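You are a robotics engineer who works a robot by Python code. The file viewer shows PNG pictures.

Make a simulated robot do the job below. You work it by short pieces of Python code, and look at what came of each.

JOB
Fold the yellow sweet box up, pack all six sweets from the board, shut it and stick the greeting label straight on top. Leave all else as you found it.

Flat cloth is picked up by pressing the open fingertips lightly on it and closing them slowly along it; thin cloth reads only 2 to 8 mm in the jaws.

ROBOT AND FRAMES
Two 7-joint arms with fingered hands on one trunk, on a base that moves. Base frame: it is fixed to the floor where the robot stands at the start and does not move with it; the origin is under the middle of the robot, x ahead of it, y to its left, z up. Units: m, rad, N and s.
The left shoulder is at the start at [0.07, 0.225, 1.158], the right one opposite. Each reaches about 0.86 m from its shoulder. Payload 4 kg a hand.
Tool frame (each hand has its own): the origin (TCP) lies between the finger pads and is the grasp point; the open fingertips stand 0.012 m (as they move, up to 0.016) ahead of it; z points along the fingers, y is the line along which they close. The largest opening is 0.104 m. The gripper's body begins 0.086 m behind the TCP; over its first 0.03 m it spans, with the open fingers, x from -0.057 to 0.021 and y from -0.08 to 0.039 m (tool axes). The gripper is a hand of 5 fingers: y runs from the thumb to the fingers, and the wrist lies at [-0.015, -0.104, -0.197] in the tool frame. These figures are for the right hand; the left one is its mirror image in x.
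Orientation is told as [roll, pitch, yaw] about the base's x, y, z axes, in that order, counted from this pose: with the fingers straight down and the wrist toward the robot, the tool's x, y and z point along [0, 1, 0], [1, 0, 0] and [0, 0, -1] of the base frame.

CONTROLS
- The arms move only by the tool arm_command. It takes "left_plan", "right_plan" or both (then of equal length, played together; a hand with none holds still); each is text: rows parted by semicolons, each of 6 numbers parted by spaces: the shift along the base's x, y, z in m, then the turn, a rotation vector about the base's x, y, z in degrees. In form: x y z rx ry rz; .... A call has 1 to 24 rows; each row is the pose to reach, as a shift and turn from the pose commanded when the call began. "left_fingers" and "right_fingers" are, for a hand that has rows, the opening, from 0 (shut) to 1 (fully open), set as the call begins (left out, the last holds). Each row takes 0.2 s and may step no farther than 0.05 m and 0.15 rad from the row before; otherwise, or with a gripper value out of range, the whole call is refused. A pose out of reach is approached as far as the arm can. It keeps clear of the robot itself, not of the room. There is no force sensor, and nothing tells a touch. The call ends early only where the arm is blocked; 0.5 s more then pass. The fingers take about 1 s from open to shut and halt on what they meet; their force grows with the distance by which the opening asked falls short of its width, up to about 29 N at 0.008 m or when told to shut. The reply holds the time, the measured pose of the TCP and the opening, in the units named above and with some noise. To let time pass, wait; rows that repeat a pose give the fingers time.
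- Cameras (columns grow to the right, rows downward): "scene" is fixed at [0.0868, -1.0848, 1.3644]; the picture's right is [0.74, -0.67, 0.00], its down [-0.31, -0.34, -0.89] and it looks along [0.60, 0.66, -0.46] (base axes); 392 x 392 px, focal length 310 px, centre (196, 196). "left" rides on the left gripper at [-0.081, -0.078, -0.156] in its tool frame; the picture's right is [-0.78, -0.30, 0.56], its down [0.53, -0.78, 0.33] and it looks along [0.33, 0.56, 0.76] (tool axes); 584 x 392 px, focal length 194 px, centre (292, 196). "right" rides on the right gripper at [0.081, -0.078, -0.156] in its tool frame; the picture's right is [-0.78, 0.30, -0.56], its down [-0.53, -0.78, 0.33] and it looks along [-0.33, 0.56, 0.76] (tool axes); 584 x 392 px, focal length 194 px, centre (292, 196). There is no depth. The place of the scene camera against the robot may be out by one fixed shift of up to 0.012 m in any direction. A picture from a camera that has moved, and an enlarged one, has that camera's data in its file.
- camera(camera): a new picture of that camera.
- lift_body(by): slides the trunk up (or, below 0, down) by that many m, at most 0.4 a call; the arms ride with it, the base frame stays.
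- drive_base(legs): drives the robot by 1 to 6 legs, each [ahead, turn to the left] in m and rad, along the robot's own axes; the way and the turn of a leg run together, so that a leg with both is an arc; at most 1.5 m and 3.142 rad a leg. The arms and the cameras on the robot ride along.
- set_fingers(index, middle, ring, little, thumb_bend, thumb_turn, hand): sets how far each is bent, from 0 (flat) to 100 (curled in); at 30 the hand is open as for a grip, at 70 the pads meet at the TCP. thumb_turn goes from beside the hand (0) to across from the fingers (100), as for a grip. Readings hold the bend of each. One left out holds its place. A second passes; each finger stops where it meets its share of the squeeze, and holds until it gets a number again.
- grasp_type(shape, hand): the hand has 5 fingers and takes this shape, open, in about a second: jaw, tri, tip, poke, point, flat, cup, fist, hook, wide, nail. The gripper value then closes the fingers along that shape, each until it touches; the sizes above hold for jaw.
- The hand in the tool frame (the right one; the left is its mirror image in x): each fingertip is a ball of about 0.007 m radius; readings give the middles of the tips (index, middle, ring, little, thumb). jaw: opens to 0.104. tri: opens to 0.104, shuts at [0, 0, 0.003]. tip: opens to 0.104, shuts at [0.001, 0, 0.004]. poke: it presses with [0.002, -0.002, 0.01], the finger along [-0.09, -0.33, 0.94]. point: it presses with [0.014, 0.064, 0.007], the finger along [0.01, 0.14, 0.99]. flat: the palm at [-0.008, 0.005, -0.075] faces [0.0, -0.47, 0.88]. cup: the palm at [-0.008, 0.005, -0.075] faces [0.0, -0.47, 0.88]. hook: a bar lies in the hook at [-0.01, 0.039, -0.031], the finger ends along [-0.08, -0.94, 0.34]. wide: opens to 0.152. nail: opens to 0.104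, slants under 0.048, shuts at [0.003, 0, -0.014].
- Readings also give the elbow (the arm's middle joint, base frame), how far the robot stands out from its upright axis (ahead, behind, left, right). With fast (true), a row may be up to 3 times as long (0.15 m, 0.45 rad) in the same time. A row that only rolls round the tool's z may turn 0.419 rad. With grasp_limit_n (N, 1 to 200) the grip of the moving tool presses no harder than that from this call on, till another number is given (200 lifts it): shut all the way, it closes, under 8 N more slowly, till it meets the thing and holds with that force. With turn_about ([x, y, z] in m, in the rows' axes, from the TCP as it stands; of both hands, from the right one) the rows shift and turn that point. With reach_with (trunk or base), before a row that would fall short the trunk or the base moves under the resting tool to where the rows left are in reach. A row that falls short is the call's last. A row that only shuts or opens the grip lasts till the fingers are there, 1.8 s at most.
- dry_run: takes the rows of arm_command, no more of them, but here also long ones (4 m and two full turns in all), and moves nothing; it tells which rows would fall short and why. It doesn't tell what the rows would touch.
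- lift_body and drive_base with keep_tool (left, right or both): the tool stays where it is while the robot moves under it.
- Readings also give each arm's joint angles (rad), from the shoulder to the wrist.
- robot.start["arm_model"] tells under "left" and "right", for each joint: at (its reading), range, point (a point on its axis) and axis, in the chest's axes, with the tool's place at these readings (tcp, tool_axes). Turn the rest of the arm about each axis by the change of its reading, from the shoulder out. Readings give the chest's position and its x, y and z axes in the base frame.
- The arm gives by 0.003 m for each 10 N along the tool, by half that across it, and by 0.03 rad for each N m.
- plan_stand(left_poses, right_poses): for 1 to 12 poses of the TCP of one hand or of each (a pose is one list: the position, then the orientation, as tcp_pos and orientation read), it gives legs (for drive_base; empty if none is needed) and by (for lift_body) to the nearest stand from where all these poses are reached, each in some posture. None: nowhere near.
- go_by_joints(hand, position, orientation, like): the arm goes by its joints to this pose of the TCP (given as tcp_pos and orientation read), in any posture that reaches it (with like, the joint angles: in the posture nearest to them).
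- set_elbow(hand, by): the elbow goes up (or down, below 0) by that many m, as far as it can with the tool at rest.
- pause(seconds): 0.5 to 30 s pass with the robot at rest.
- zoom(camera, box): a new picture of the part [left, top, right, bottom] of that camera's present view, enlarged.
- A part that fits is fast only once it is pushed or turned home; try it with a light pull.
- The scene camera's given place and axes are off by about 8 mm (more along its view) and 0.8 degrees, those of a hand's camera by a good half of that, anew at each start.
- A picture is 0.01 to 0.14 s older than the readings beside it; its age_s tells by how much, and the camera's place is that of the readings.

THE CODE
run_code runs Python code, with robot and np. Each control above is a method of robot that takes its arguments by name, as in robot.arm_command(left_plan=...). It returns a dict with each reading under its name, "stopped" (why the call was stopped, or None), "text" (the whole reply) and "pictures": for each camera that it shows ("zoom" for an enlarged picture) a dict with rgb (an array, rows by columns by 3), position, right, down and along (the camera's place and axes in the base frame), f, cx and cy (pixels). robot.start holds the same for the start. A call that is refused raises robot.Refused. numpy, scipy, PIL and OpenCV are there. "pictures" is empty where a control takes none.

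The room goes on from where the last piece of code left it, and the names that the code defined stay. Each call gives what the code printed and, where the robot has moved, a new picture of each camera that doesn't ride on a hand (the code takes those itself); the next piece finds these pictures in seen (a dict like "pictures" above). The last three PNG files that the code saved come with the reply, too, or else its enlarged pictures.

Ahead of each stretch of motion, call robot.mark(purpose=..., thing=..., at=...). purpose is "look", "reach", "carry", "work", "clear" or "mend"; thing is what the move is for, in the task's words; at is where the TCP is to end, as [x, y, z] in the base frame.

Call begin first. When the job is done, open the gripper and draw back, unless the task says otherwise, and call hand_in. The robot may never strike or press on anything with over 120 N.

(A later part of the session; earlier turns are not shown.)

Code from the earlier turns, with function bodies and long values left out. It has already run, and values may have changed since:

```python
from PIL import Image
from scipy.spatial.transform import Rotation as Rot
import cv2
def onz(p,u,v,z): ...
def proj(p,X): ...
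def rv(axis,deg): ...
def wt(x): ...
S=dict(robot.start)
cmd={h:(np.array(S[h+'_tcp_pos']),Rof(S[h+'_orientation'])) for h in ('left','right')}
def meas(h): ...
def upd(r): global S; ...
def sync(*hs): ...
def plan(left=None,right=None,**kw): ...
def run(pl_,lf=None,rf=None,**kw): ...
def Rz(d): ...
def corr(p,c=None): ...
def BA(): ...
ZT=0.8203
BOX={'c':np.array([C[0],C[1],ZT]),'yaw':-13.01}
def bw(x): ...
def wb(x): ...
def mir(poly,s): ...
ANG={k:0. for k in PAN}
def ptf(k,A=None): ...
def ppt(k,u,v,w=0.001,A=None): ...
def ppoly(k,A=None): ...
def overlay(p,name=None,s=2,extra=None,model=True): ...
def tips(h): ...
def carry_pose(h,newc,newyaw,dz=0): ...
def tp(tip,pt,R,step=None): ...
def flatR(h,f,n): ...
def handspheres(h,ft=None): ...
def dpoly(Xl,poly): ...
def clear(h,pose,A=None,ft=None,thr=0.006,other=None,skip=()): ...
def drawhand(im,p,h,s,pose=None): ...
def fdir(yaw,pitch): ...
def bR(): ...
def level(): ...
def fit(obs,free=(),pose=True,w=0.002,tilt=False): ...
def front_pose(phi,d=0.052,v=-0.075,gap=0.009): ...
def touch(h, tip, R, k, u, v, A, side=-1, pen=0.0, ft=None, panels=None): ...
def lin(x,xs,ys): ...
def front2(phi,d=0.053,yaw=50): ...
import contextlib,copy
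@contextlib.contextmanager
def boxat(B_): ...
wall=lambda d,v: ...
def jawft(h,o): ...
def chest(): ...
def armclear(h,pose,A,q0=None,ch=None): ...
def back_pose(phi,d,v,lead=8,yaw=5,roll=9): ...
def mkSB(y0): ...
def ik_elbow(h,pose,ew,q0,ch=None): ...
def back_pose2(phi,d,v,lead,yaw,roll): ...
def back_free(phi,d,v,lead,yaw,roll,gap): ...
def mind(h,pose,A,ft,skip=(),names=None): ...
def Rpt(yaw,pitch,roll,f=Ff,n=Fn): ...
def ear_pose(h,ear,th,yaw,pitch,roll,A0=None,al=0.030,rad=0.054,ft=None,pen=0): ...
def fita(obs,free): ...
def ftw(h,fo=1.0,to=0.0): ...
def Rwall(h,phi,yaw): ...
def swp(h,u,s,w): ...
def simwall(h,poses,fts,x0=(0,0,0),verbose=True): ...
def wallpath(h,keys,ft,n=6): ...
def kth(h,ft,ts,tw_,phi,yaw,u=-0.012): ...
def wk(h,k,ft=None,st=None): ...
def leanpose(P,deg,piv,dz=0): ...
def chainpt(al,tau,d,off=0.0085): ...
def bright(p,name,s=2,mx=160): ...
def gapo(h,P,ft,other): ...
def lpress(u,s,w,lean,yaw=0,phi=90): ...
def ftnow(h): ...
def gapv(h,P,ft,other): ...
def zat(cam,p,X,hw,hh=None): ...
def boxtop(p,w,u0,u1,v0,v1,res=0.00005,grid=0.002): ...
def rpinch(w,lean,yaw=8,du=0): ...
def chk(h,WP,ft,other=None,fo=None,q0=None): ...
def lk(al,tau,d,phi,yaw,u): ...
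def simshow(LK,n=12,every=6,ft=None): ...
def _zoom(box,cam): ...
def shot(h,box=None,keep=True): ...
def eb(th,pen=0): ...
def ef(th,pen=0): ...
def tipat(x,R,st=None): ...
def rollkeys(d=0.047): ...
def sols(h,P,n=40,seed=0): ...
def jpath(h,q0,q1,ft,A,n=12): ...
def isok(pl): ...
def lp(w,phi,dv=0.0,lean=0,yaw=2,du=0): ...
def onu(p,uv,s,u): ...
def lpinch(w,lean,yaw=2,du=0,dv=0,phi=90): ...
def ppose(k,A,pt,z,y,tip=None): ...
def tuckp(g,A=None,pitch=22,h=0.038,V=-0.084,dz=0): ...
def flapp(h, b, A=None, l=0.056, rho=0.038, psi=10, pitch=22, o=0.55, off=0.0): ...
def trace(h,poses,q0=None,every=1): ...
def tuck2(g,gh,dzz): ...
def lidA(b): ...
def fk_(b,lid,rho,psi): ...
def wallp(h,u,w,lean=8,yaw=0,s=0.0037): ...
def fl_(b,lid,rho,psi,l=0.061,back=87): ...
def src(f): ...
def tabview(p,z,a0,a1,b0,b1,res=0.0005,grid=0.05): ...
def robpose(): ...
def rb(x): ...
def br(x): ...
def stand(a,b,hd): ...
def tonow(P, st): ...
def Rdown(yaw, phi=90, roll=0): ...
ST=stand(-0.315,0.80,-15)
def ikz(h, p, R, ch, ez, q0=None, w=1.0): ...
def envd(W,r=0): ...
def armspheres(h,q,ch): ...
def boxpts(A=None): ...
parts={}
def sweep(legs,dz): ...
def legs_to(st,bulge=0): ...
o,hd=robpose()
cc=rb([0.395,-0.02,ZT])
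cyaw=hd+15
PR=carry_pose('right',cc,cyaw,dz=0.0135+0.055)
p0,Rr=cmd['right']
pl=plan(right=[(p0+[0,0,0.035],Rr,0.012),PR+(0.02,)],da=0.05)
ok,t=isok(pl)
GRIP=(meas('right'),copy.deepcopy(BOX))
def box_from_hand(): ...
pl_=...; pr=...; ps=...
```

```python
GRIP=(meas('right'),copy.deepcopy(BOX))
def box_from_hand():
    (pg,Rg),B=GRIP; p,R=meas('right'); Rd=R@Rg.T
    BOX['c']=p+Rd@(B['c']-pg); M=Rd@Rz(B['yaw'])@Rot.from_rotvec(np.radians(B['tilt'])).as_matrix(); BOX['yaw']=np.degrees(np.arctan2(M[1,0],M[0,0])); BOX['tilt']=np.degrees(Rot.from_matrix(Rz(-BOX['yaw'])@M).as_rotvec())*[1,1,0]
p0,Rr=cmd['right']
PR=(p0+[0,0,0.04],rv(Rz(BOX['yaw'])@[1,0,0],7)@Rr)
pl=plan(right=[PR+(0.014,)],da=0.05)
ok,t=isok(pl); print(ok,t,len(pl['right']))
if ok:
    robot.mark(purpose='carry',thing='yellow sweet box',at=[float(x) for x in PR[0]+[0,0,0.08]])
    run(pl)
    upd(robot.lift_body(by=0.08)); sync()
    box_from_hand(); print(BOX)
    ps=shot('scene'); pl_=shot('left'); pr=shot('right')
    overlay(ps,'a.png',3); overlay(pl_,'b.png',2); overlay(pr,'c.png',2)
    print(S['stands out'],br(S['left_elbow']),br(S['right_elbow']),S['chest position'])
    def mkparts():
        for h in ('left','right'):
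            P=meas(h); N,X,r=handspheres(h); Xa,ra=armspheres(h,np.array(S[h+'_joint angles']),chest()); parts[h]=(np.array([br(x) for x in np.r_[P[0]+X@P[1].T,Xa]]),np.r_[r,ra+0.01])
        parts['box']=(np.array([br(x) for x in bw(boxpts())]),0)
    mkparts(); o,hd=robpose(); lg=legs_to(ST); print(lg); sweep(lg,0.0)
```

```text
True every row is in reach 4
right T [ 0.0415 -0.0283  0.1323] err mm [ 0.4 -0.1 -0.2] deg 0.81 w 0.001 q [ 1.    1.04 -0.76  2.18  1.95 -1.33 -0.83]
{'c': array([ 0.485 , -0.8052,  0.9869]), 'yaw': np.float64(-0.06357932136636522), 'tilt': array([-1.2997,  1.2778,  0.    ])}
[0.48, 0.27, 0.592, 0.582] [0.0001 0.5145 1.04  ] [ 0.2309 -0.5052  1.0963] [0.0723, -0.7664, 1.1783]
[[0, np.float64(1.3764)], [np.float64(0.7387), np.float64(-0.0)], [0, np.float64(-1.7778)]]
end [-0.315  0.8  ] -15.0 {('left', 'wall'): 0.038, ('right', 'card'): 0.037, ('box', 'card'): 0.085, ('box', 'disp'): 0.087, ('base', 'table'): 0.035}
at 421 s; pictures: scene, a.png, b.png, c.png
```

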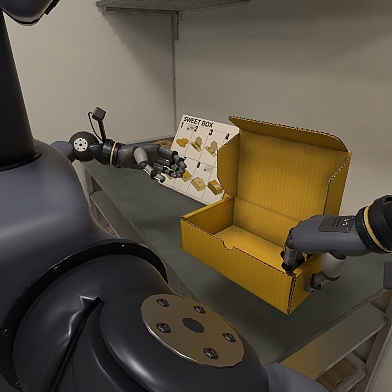

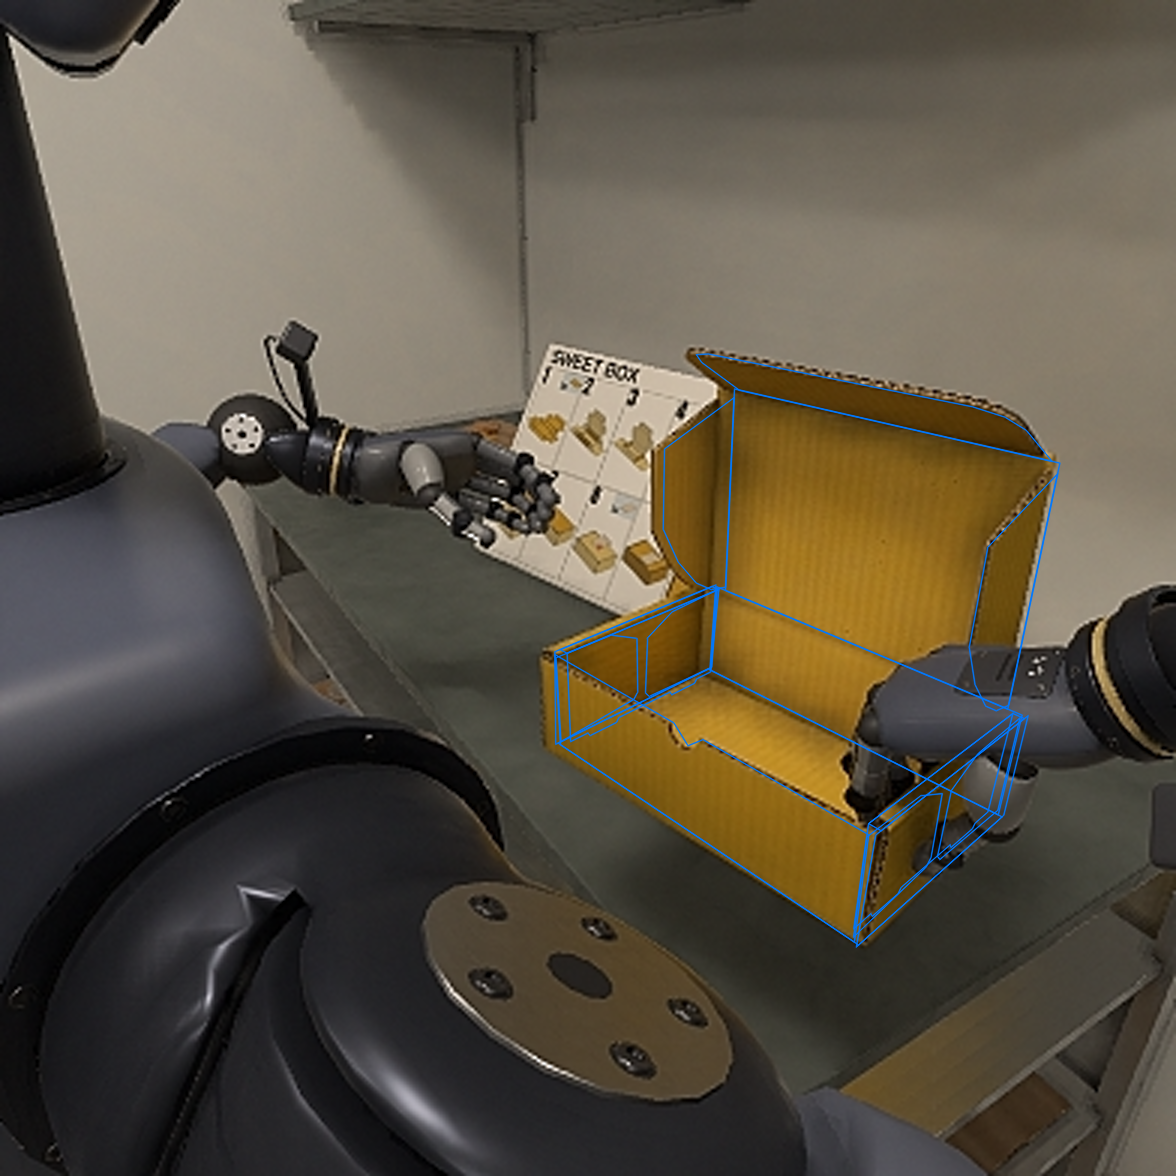

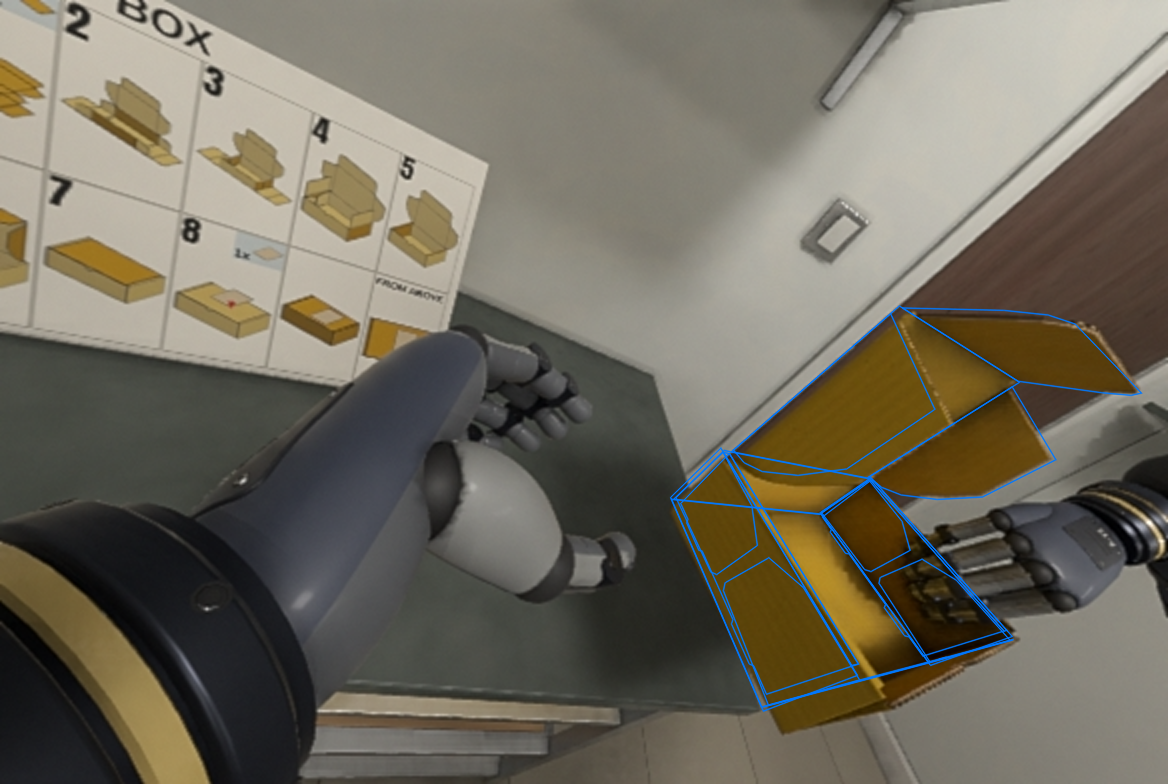

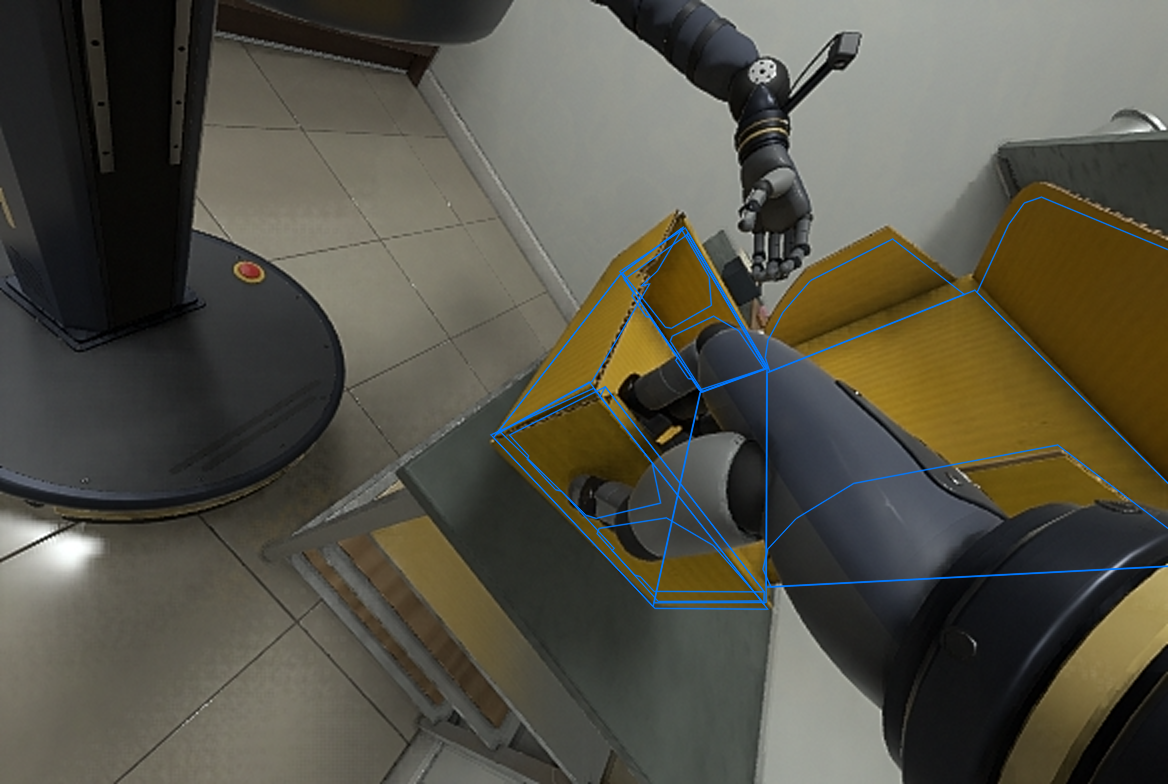

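```python
ST=stand(-0.32,0.795,-15)
lg=[[float(x) for x in l] for l in legs_to(ST)]; print(lg)
endR=ST[0]+Rz(ST[1])@br(cmd['right'][0])
robot.mark(purpose='carry',thing='yellow sweet box',at=[float(x) for x in endR])
r=upd(robot.drive_base(legs=lg[:2])); sync()
o,hd=robpose(); print(wt(o)[:2],hd+9.95,S['clock'])
box_from_hand(); mkparts(); sweep([[0,np.radians(ST[1]-hd)]],0)
ps=shot('scene'); pl_=shot('left'); pr=shot('right')
overlay(ps,'a.png',3); overlay(pl_,'b.png',2); overlay(pr,'c.png',2)
```

```text
[[0.0, 1.3828], [0.7334, -0.0], [0.0, -1.7843]]
[-0.3002  0.7957] 86.03879519337333 428.2
end [-0.3    0.796] -15.0 {('left', 'card'): 0.118, ('left', 'wall'): 0.041, ('right', 'card'): 0.027, ('box', 'card'): 0.075, ('box', 'disp'): 0.087, ('base', 'table'): 0.02}
at 428 s; pictures: scene, a.png, b.png, c.png
```

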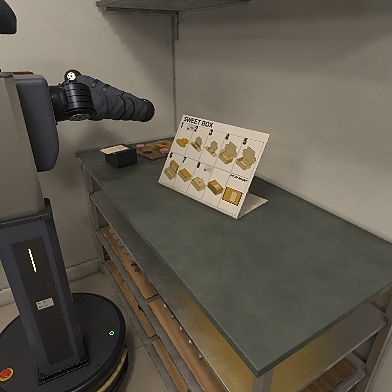

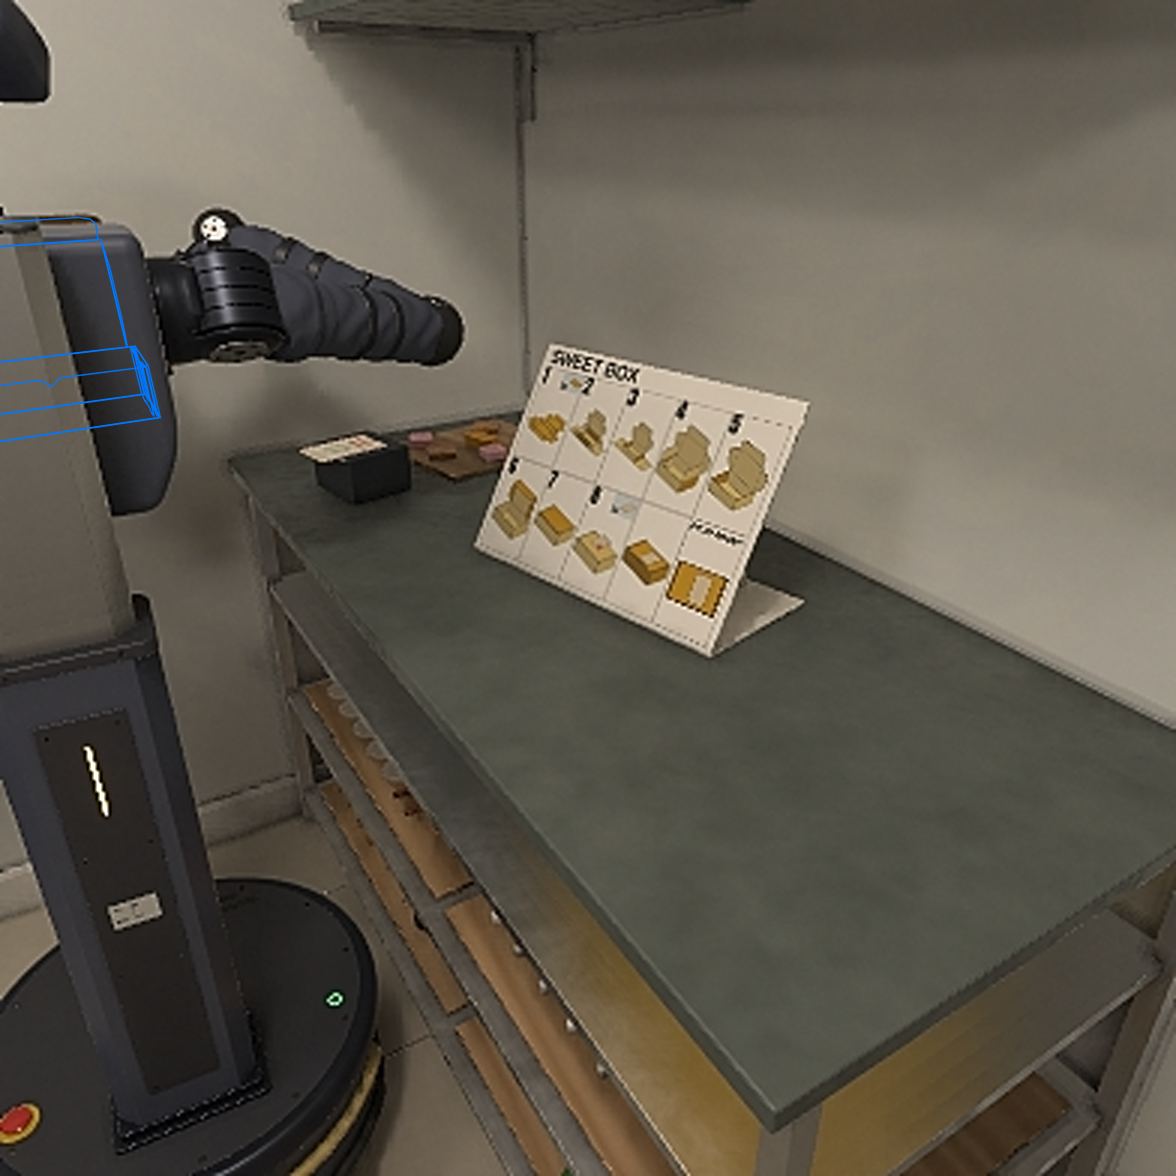

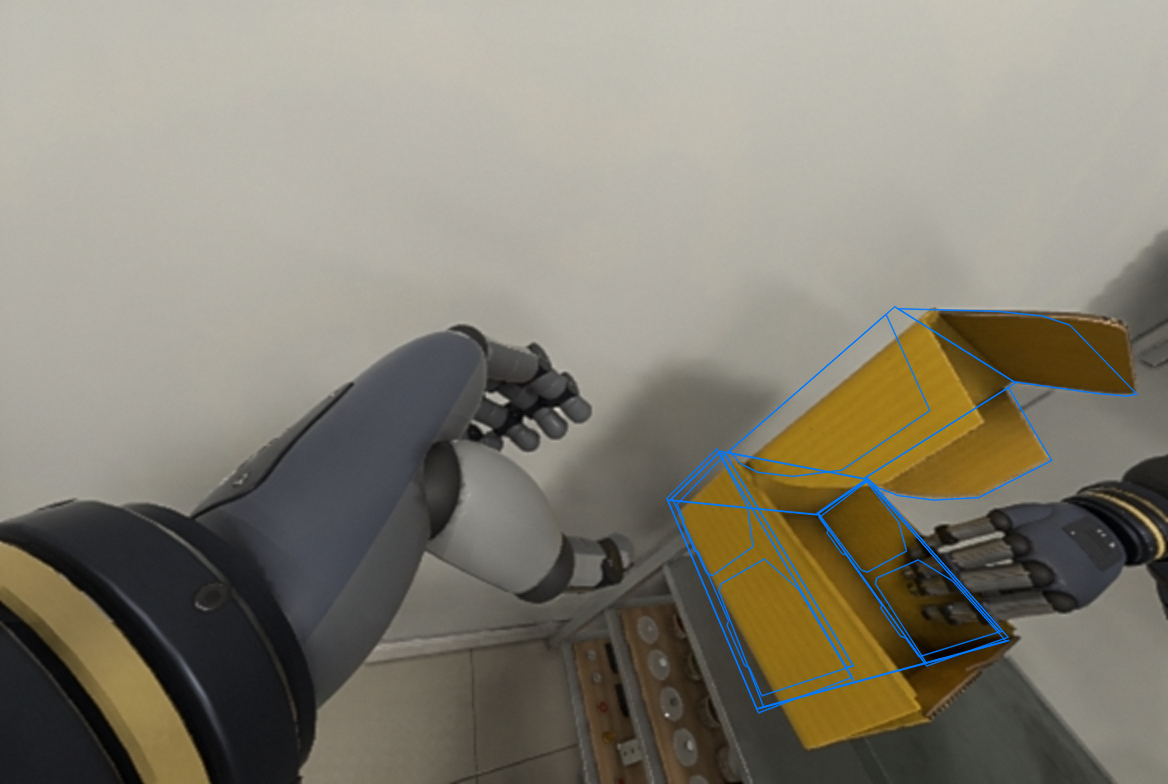

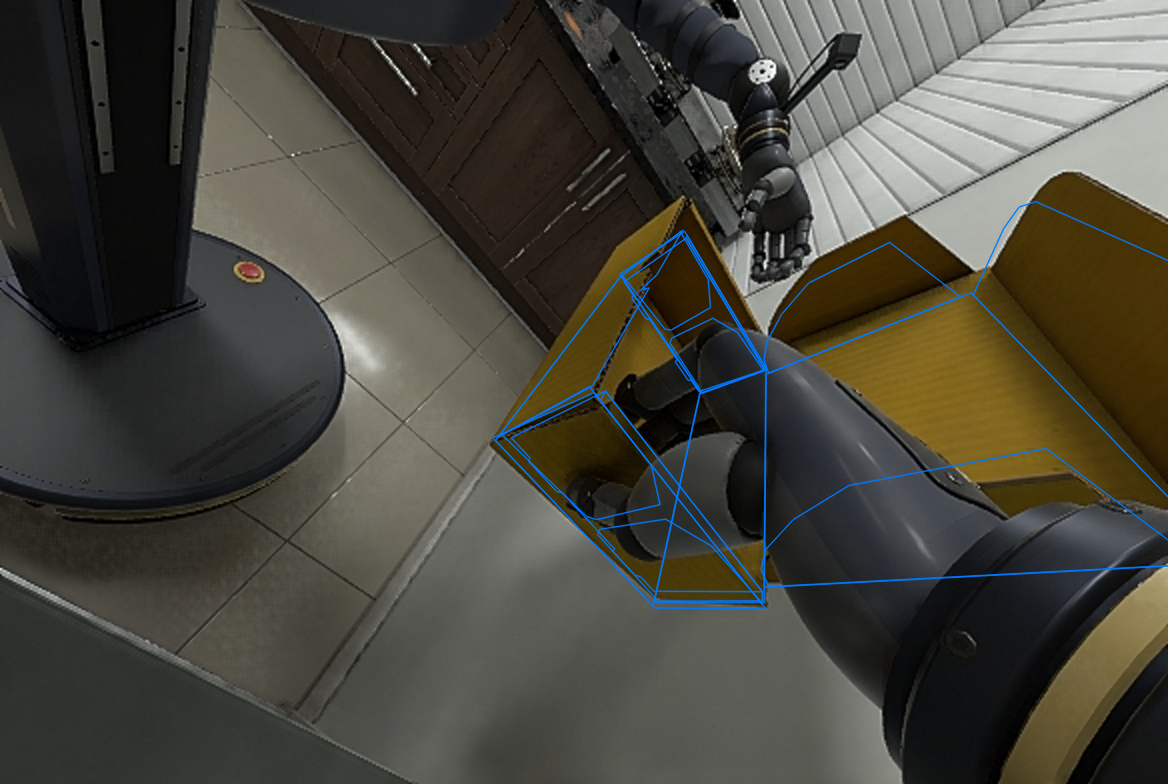

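```python
E=np.array(S['right_elbow'])
z=zat('scene',ps,E,30)
Xa,ra=armspheres('right',np.array(S['right_joint angles']),chest())
im=overlay(z,None,3,extra=[E]+list(Xa),model=False); c=corr(z); uv=proj(c,E)*3; d=(E-c['position'])@c['along']
for r_ in (0.05,0.06,0.07): cv2.circle(im,tuple(np.round(uv).astype(int)),int(r_/d*c['f']*3),(0,255,0),1)
Image.fromarray(im).save('a.png')
print(wt(E),S['stands out'])
z2=shot('scene',[60,280,172,392]); bright(z2,'b.png',3,140)
```

```text
[0.22   0.9863 0.2758] [0.48, 0.27, 0.592, 0.582]
at 428 s; pictures: a.png, b.png
```

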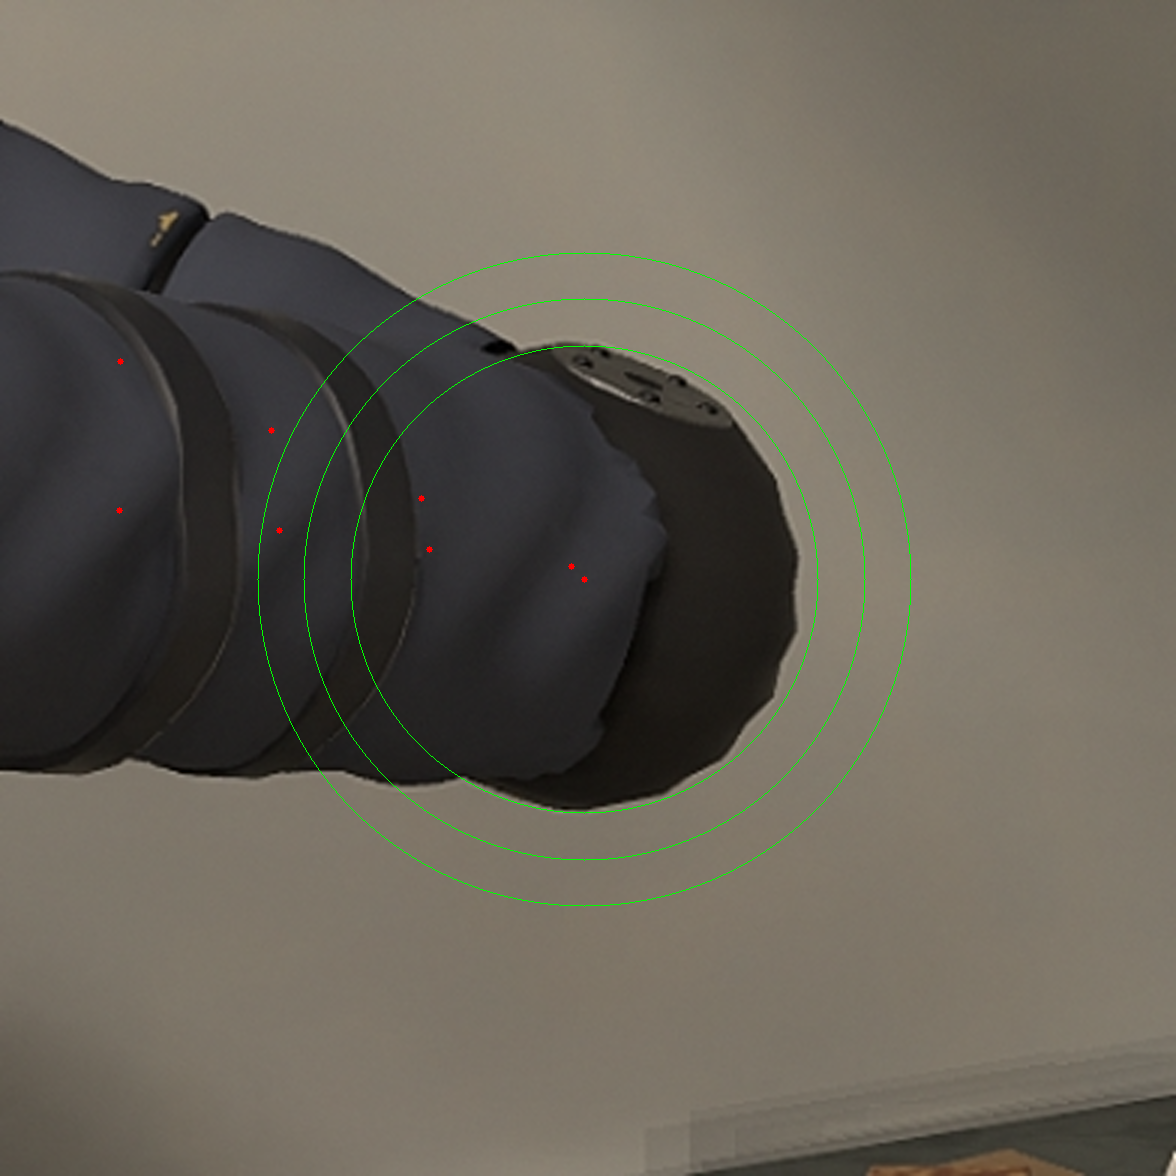

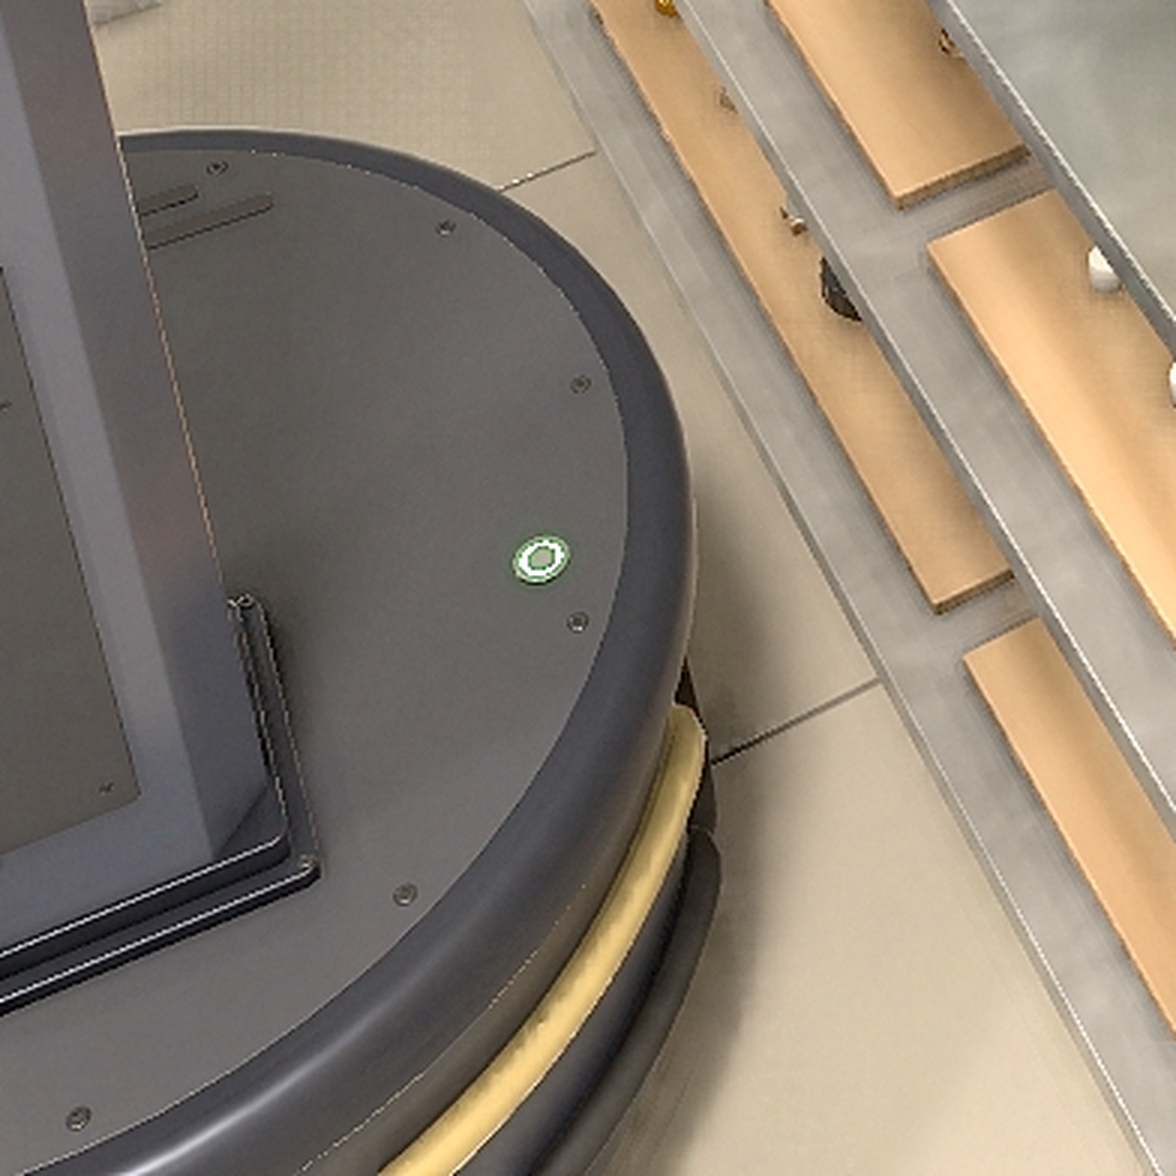

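```python
o,hd=robpose()
r=upd(robot.drive_base(legs=[[0.0,float(np.radians(ST[1]-hd))]])); sync()
o,hd=robpose(); print(wt(o)[:2],hd+9.95,S['clock'])
box_from_hand()
ps=shot('scene',[70,70,250,250]); pl_=shot('left'); pr=shot('right')
overlay(ps,'a.png',3,model=False); overlay(pl_,'b.png',2,model=False); overlay(pr,'c.png',2,model=False)
print(wt(BOX['c']),BOX['yaw']+9.95,wt(cmd['left'][0]),wt(cmd['right'][0]))
```

```text
[-0.2983  0.7978] -15.088255647216975 432.8
[0.0935 0.6637 0.167 ] -13.170927077402741 [0.171  0.9299 0.2584] [0.0281 0.558  0.2124]
at 433 s; pictures: scene, a.png, b.png, c.png
```

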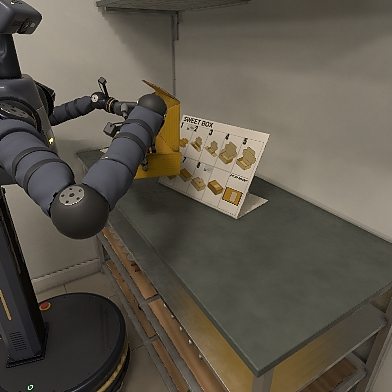

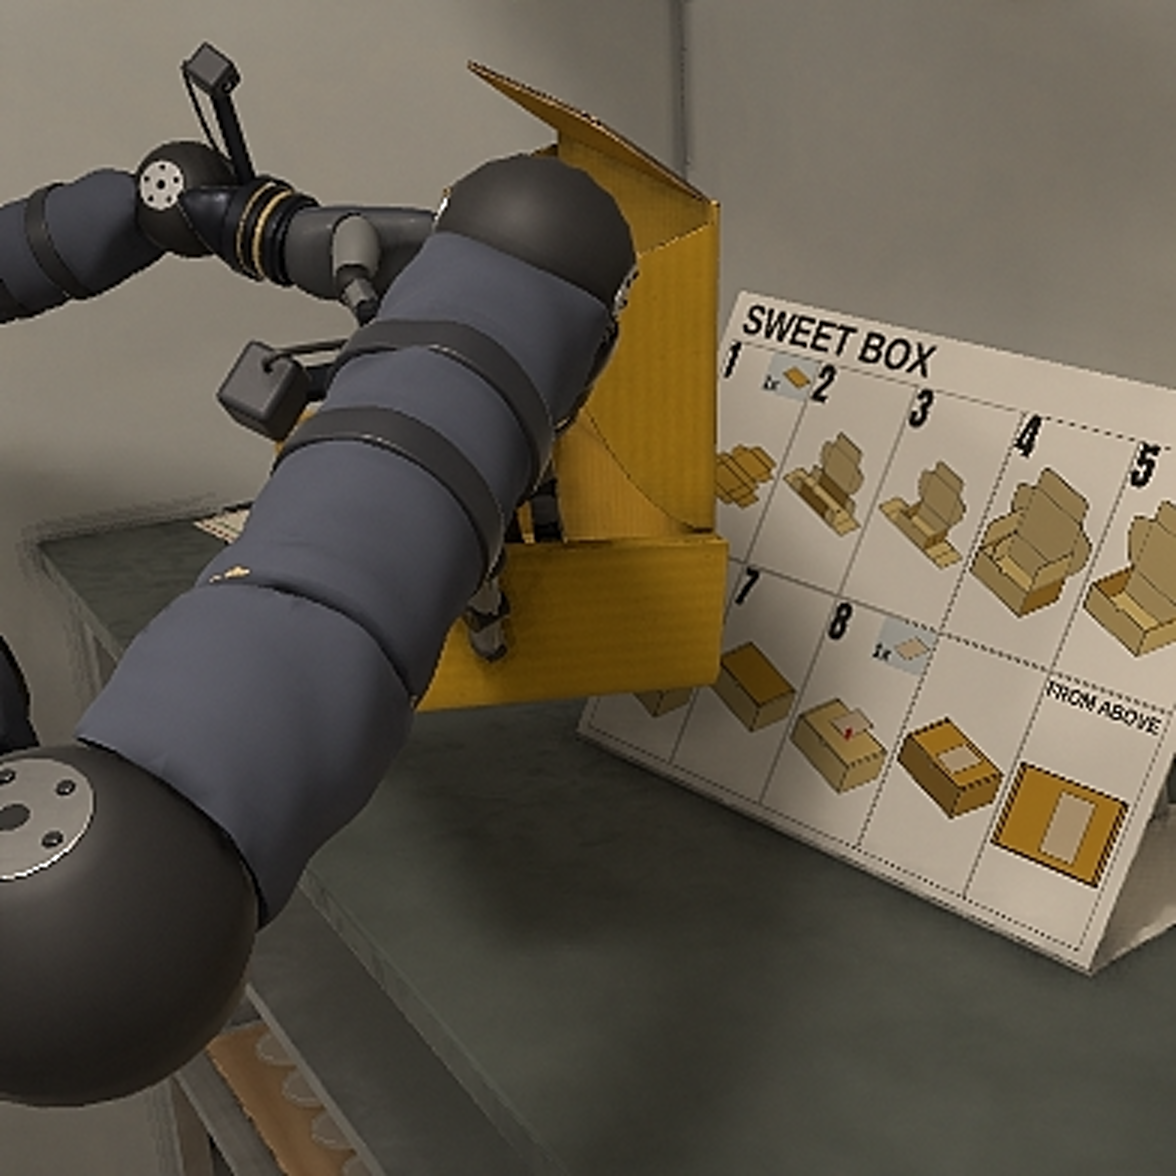

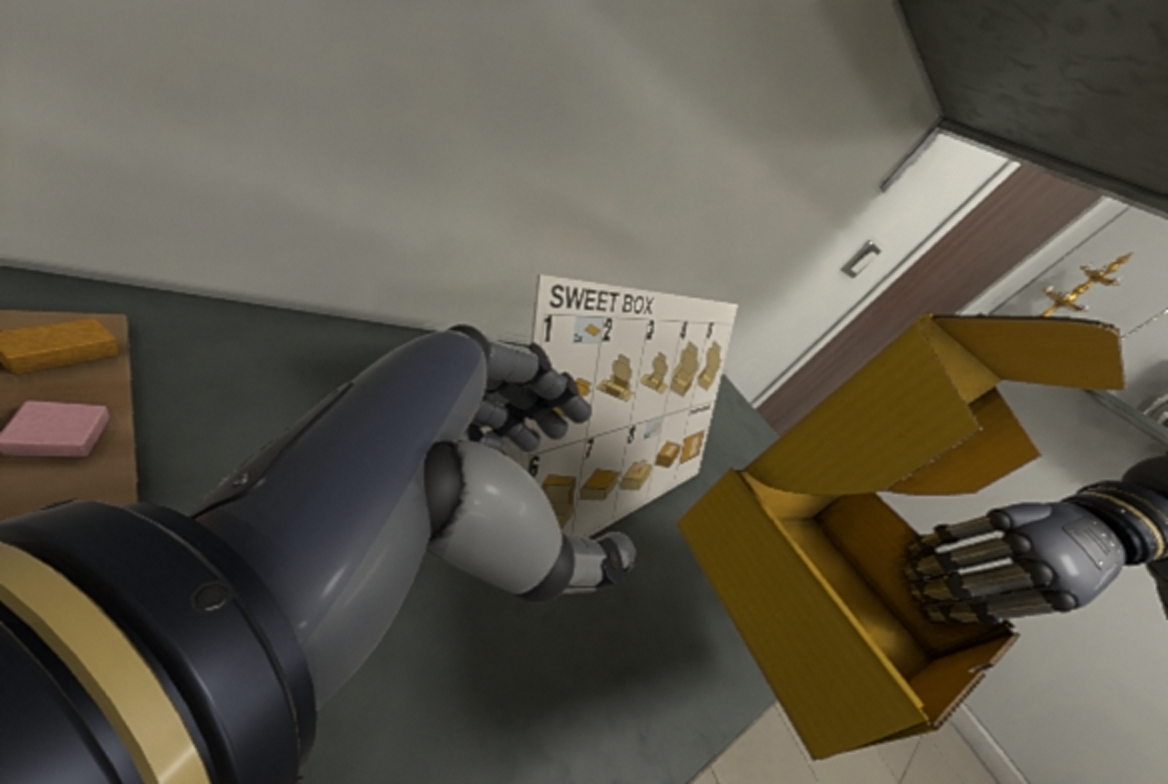

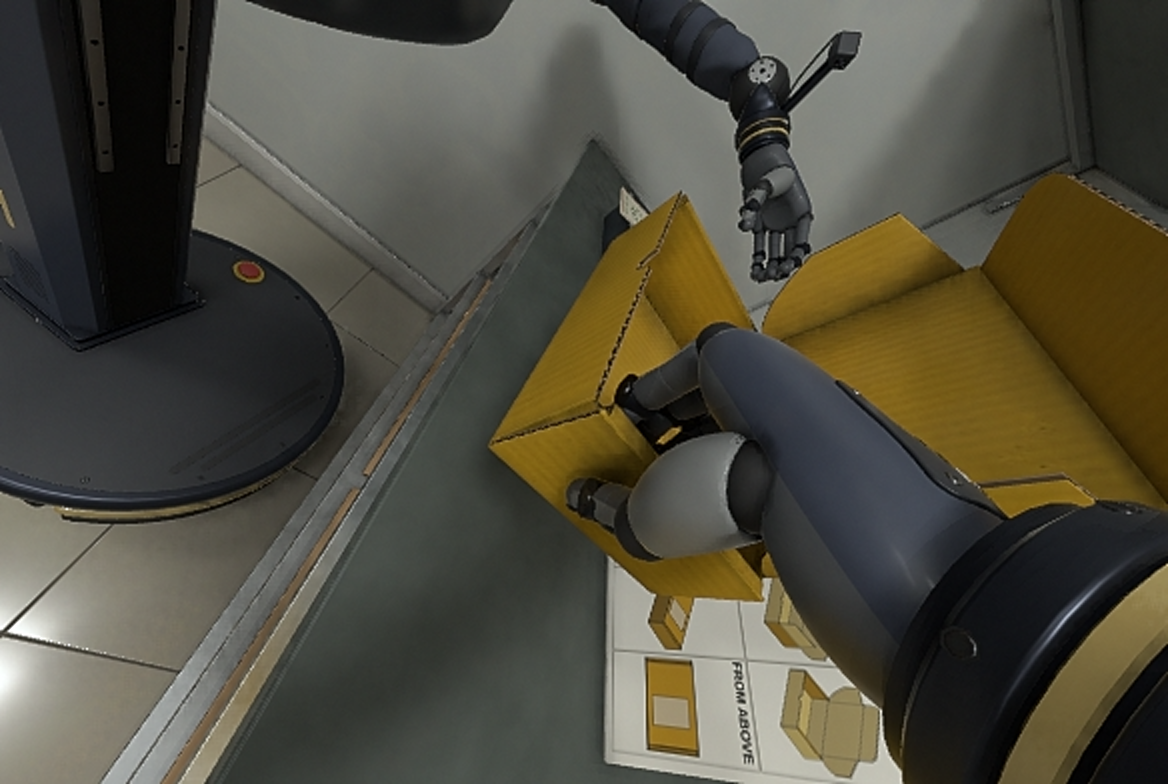

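```python
PL_A=pl_
fit([(ps,3,{'cutBR':(718,682),'lidRf':(712,203),'tuckL':(470,63)}),
     (pr,2,{'frontL':(682,195),'frontR':(598,405),'cutFR':(489,445),'flapL':(897,213),'flapR':(1068,477),'lidLf':(980,266)}),
     (pl_,2,{'flapL':(980,428),'flapR':(1040,455),'lidLf':(931,316),'cutFL':(814,758),'cutBL':(679,525)})],free=['front','lid'],tilt=True)
overlay(ps,'a.png',3); overlay(pl_,'b.png',2); overlay(pr,'c.png',2)
for cn in [(-0.076,-0.118),(0.076,-0.118),(0.076,0.118),(-0.076,0.118)]: print(cn,wt(bw([*cn,0])))
print(wb(tips('right')), S['right_bend'])
c=corr(PL_A)
for nm,z,pts_ in (('or2',0.027,[(0,331),(97,319),(119,338),(7,353)]),('pinkB',0.021,[(27,401),(108,405),(84,437),(0,436)]),('board',0.008,[(126,315),(137,500)])):
    print(nm,[np.round(wt(onz(c,u/2,v/2,ZT+z))[:2],3) for u,v in pts_])
```

```text
box in table [0.0791 0.6675 0.1714] yaw rel -6.47 tilt [1.3 4.6 0. ] {'front': 86.3, 'lid': 3.5} res mm [('cutBR', 1.3), ('lidRf', 2.6), ('tuckL', 3.9), ('frontL', 1.3), ('frontR', 0.4), ('cutFR', 1.4), ('flapL', 0.9), ('flapR', 2.6), ('lidLf', 1.7), ('flapL', 1.6), ('flapR', 2.1), ('lidLf', 1.0), ('cutFL', 3.0), ('cutBL', 3.7)]
(-0.076, -0.118) [-0.0096  0.5587  0.1748]
(0.076, -0.118) [0.141  0.5418 0.1626]
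(0.076, 0.118) [0.1678 0.7762 0.1679]
(-0.076, 0.118) [0.0172 0.7931 0.1801]
[[-0.047  -0.1073  0.0367]
 [-0.0309 -0.1058  0.0402]
 [-0.0153 -0.1059  0.0469]
 [-0.0037 -0.1068  0.0624]
 [-0.0394 -0.1253  0.0363]] [70.0, 70.0, 71.0, 71.0, 68.0, 100.0]
or2 [array([0.49 , 1.221]), array([0.518, 1.177]), array([0.495, 1.16 ]), array([0.465, 1.211])]
pinkB [array([0.421, 1.192]), array([0.419, 1.153]), array([0.387, 1.158]), array([0.388, 1.195])]
board [array([0.551, 1.168]), array([0.336, 1.124])]
at 433 s; pictures: a.png, b.png, c.png
```

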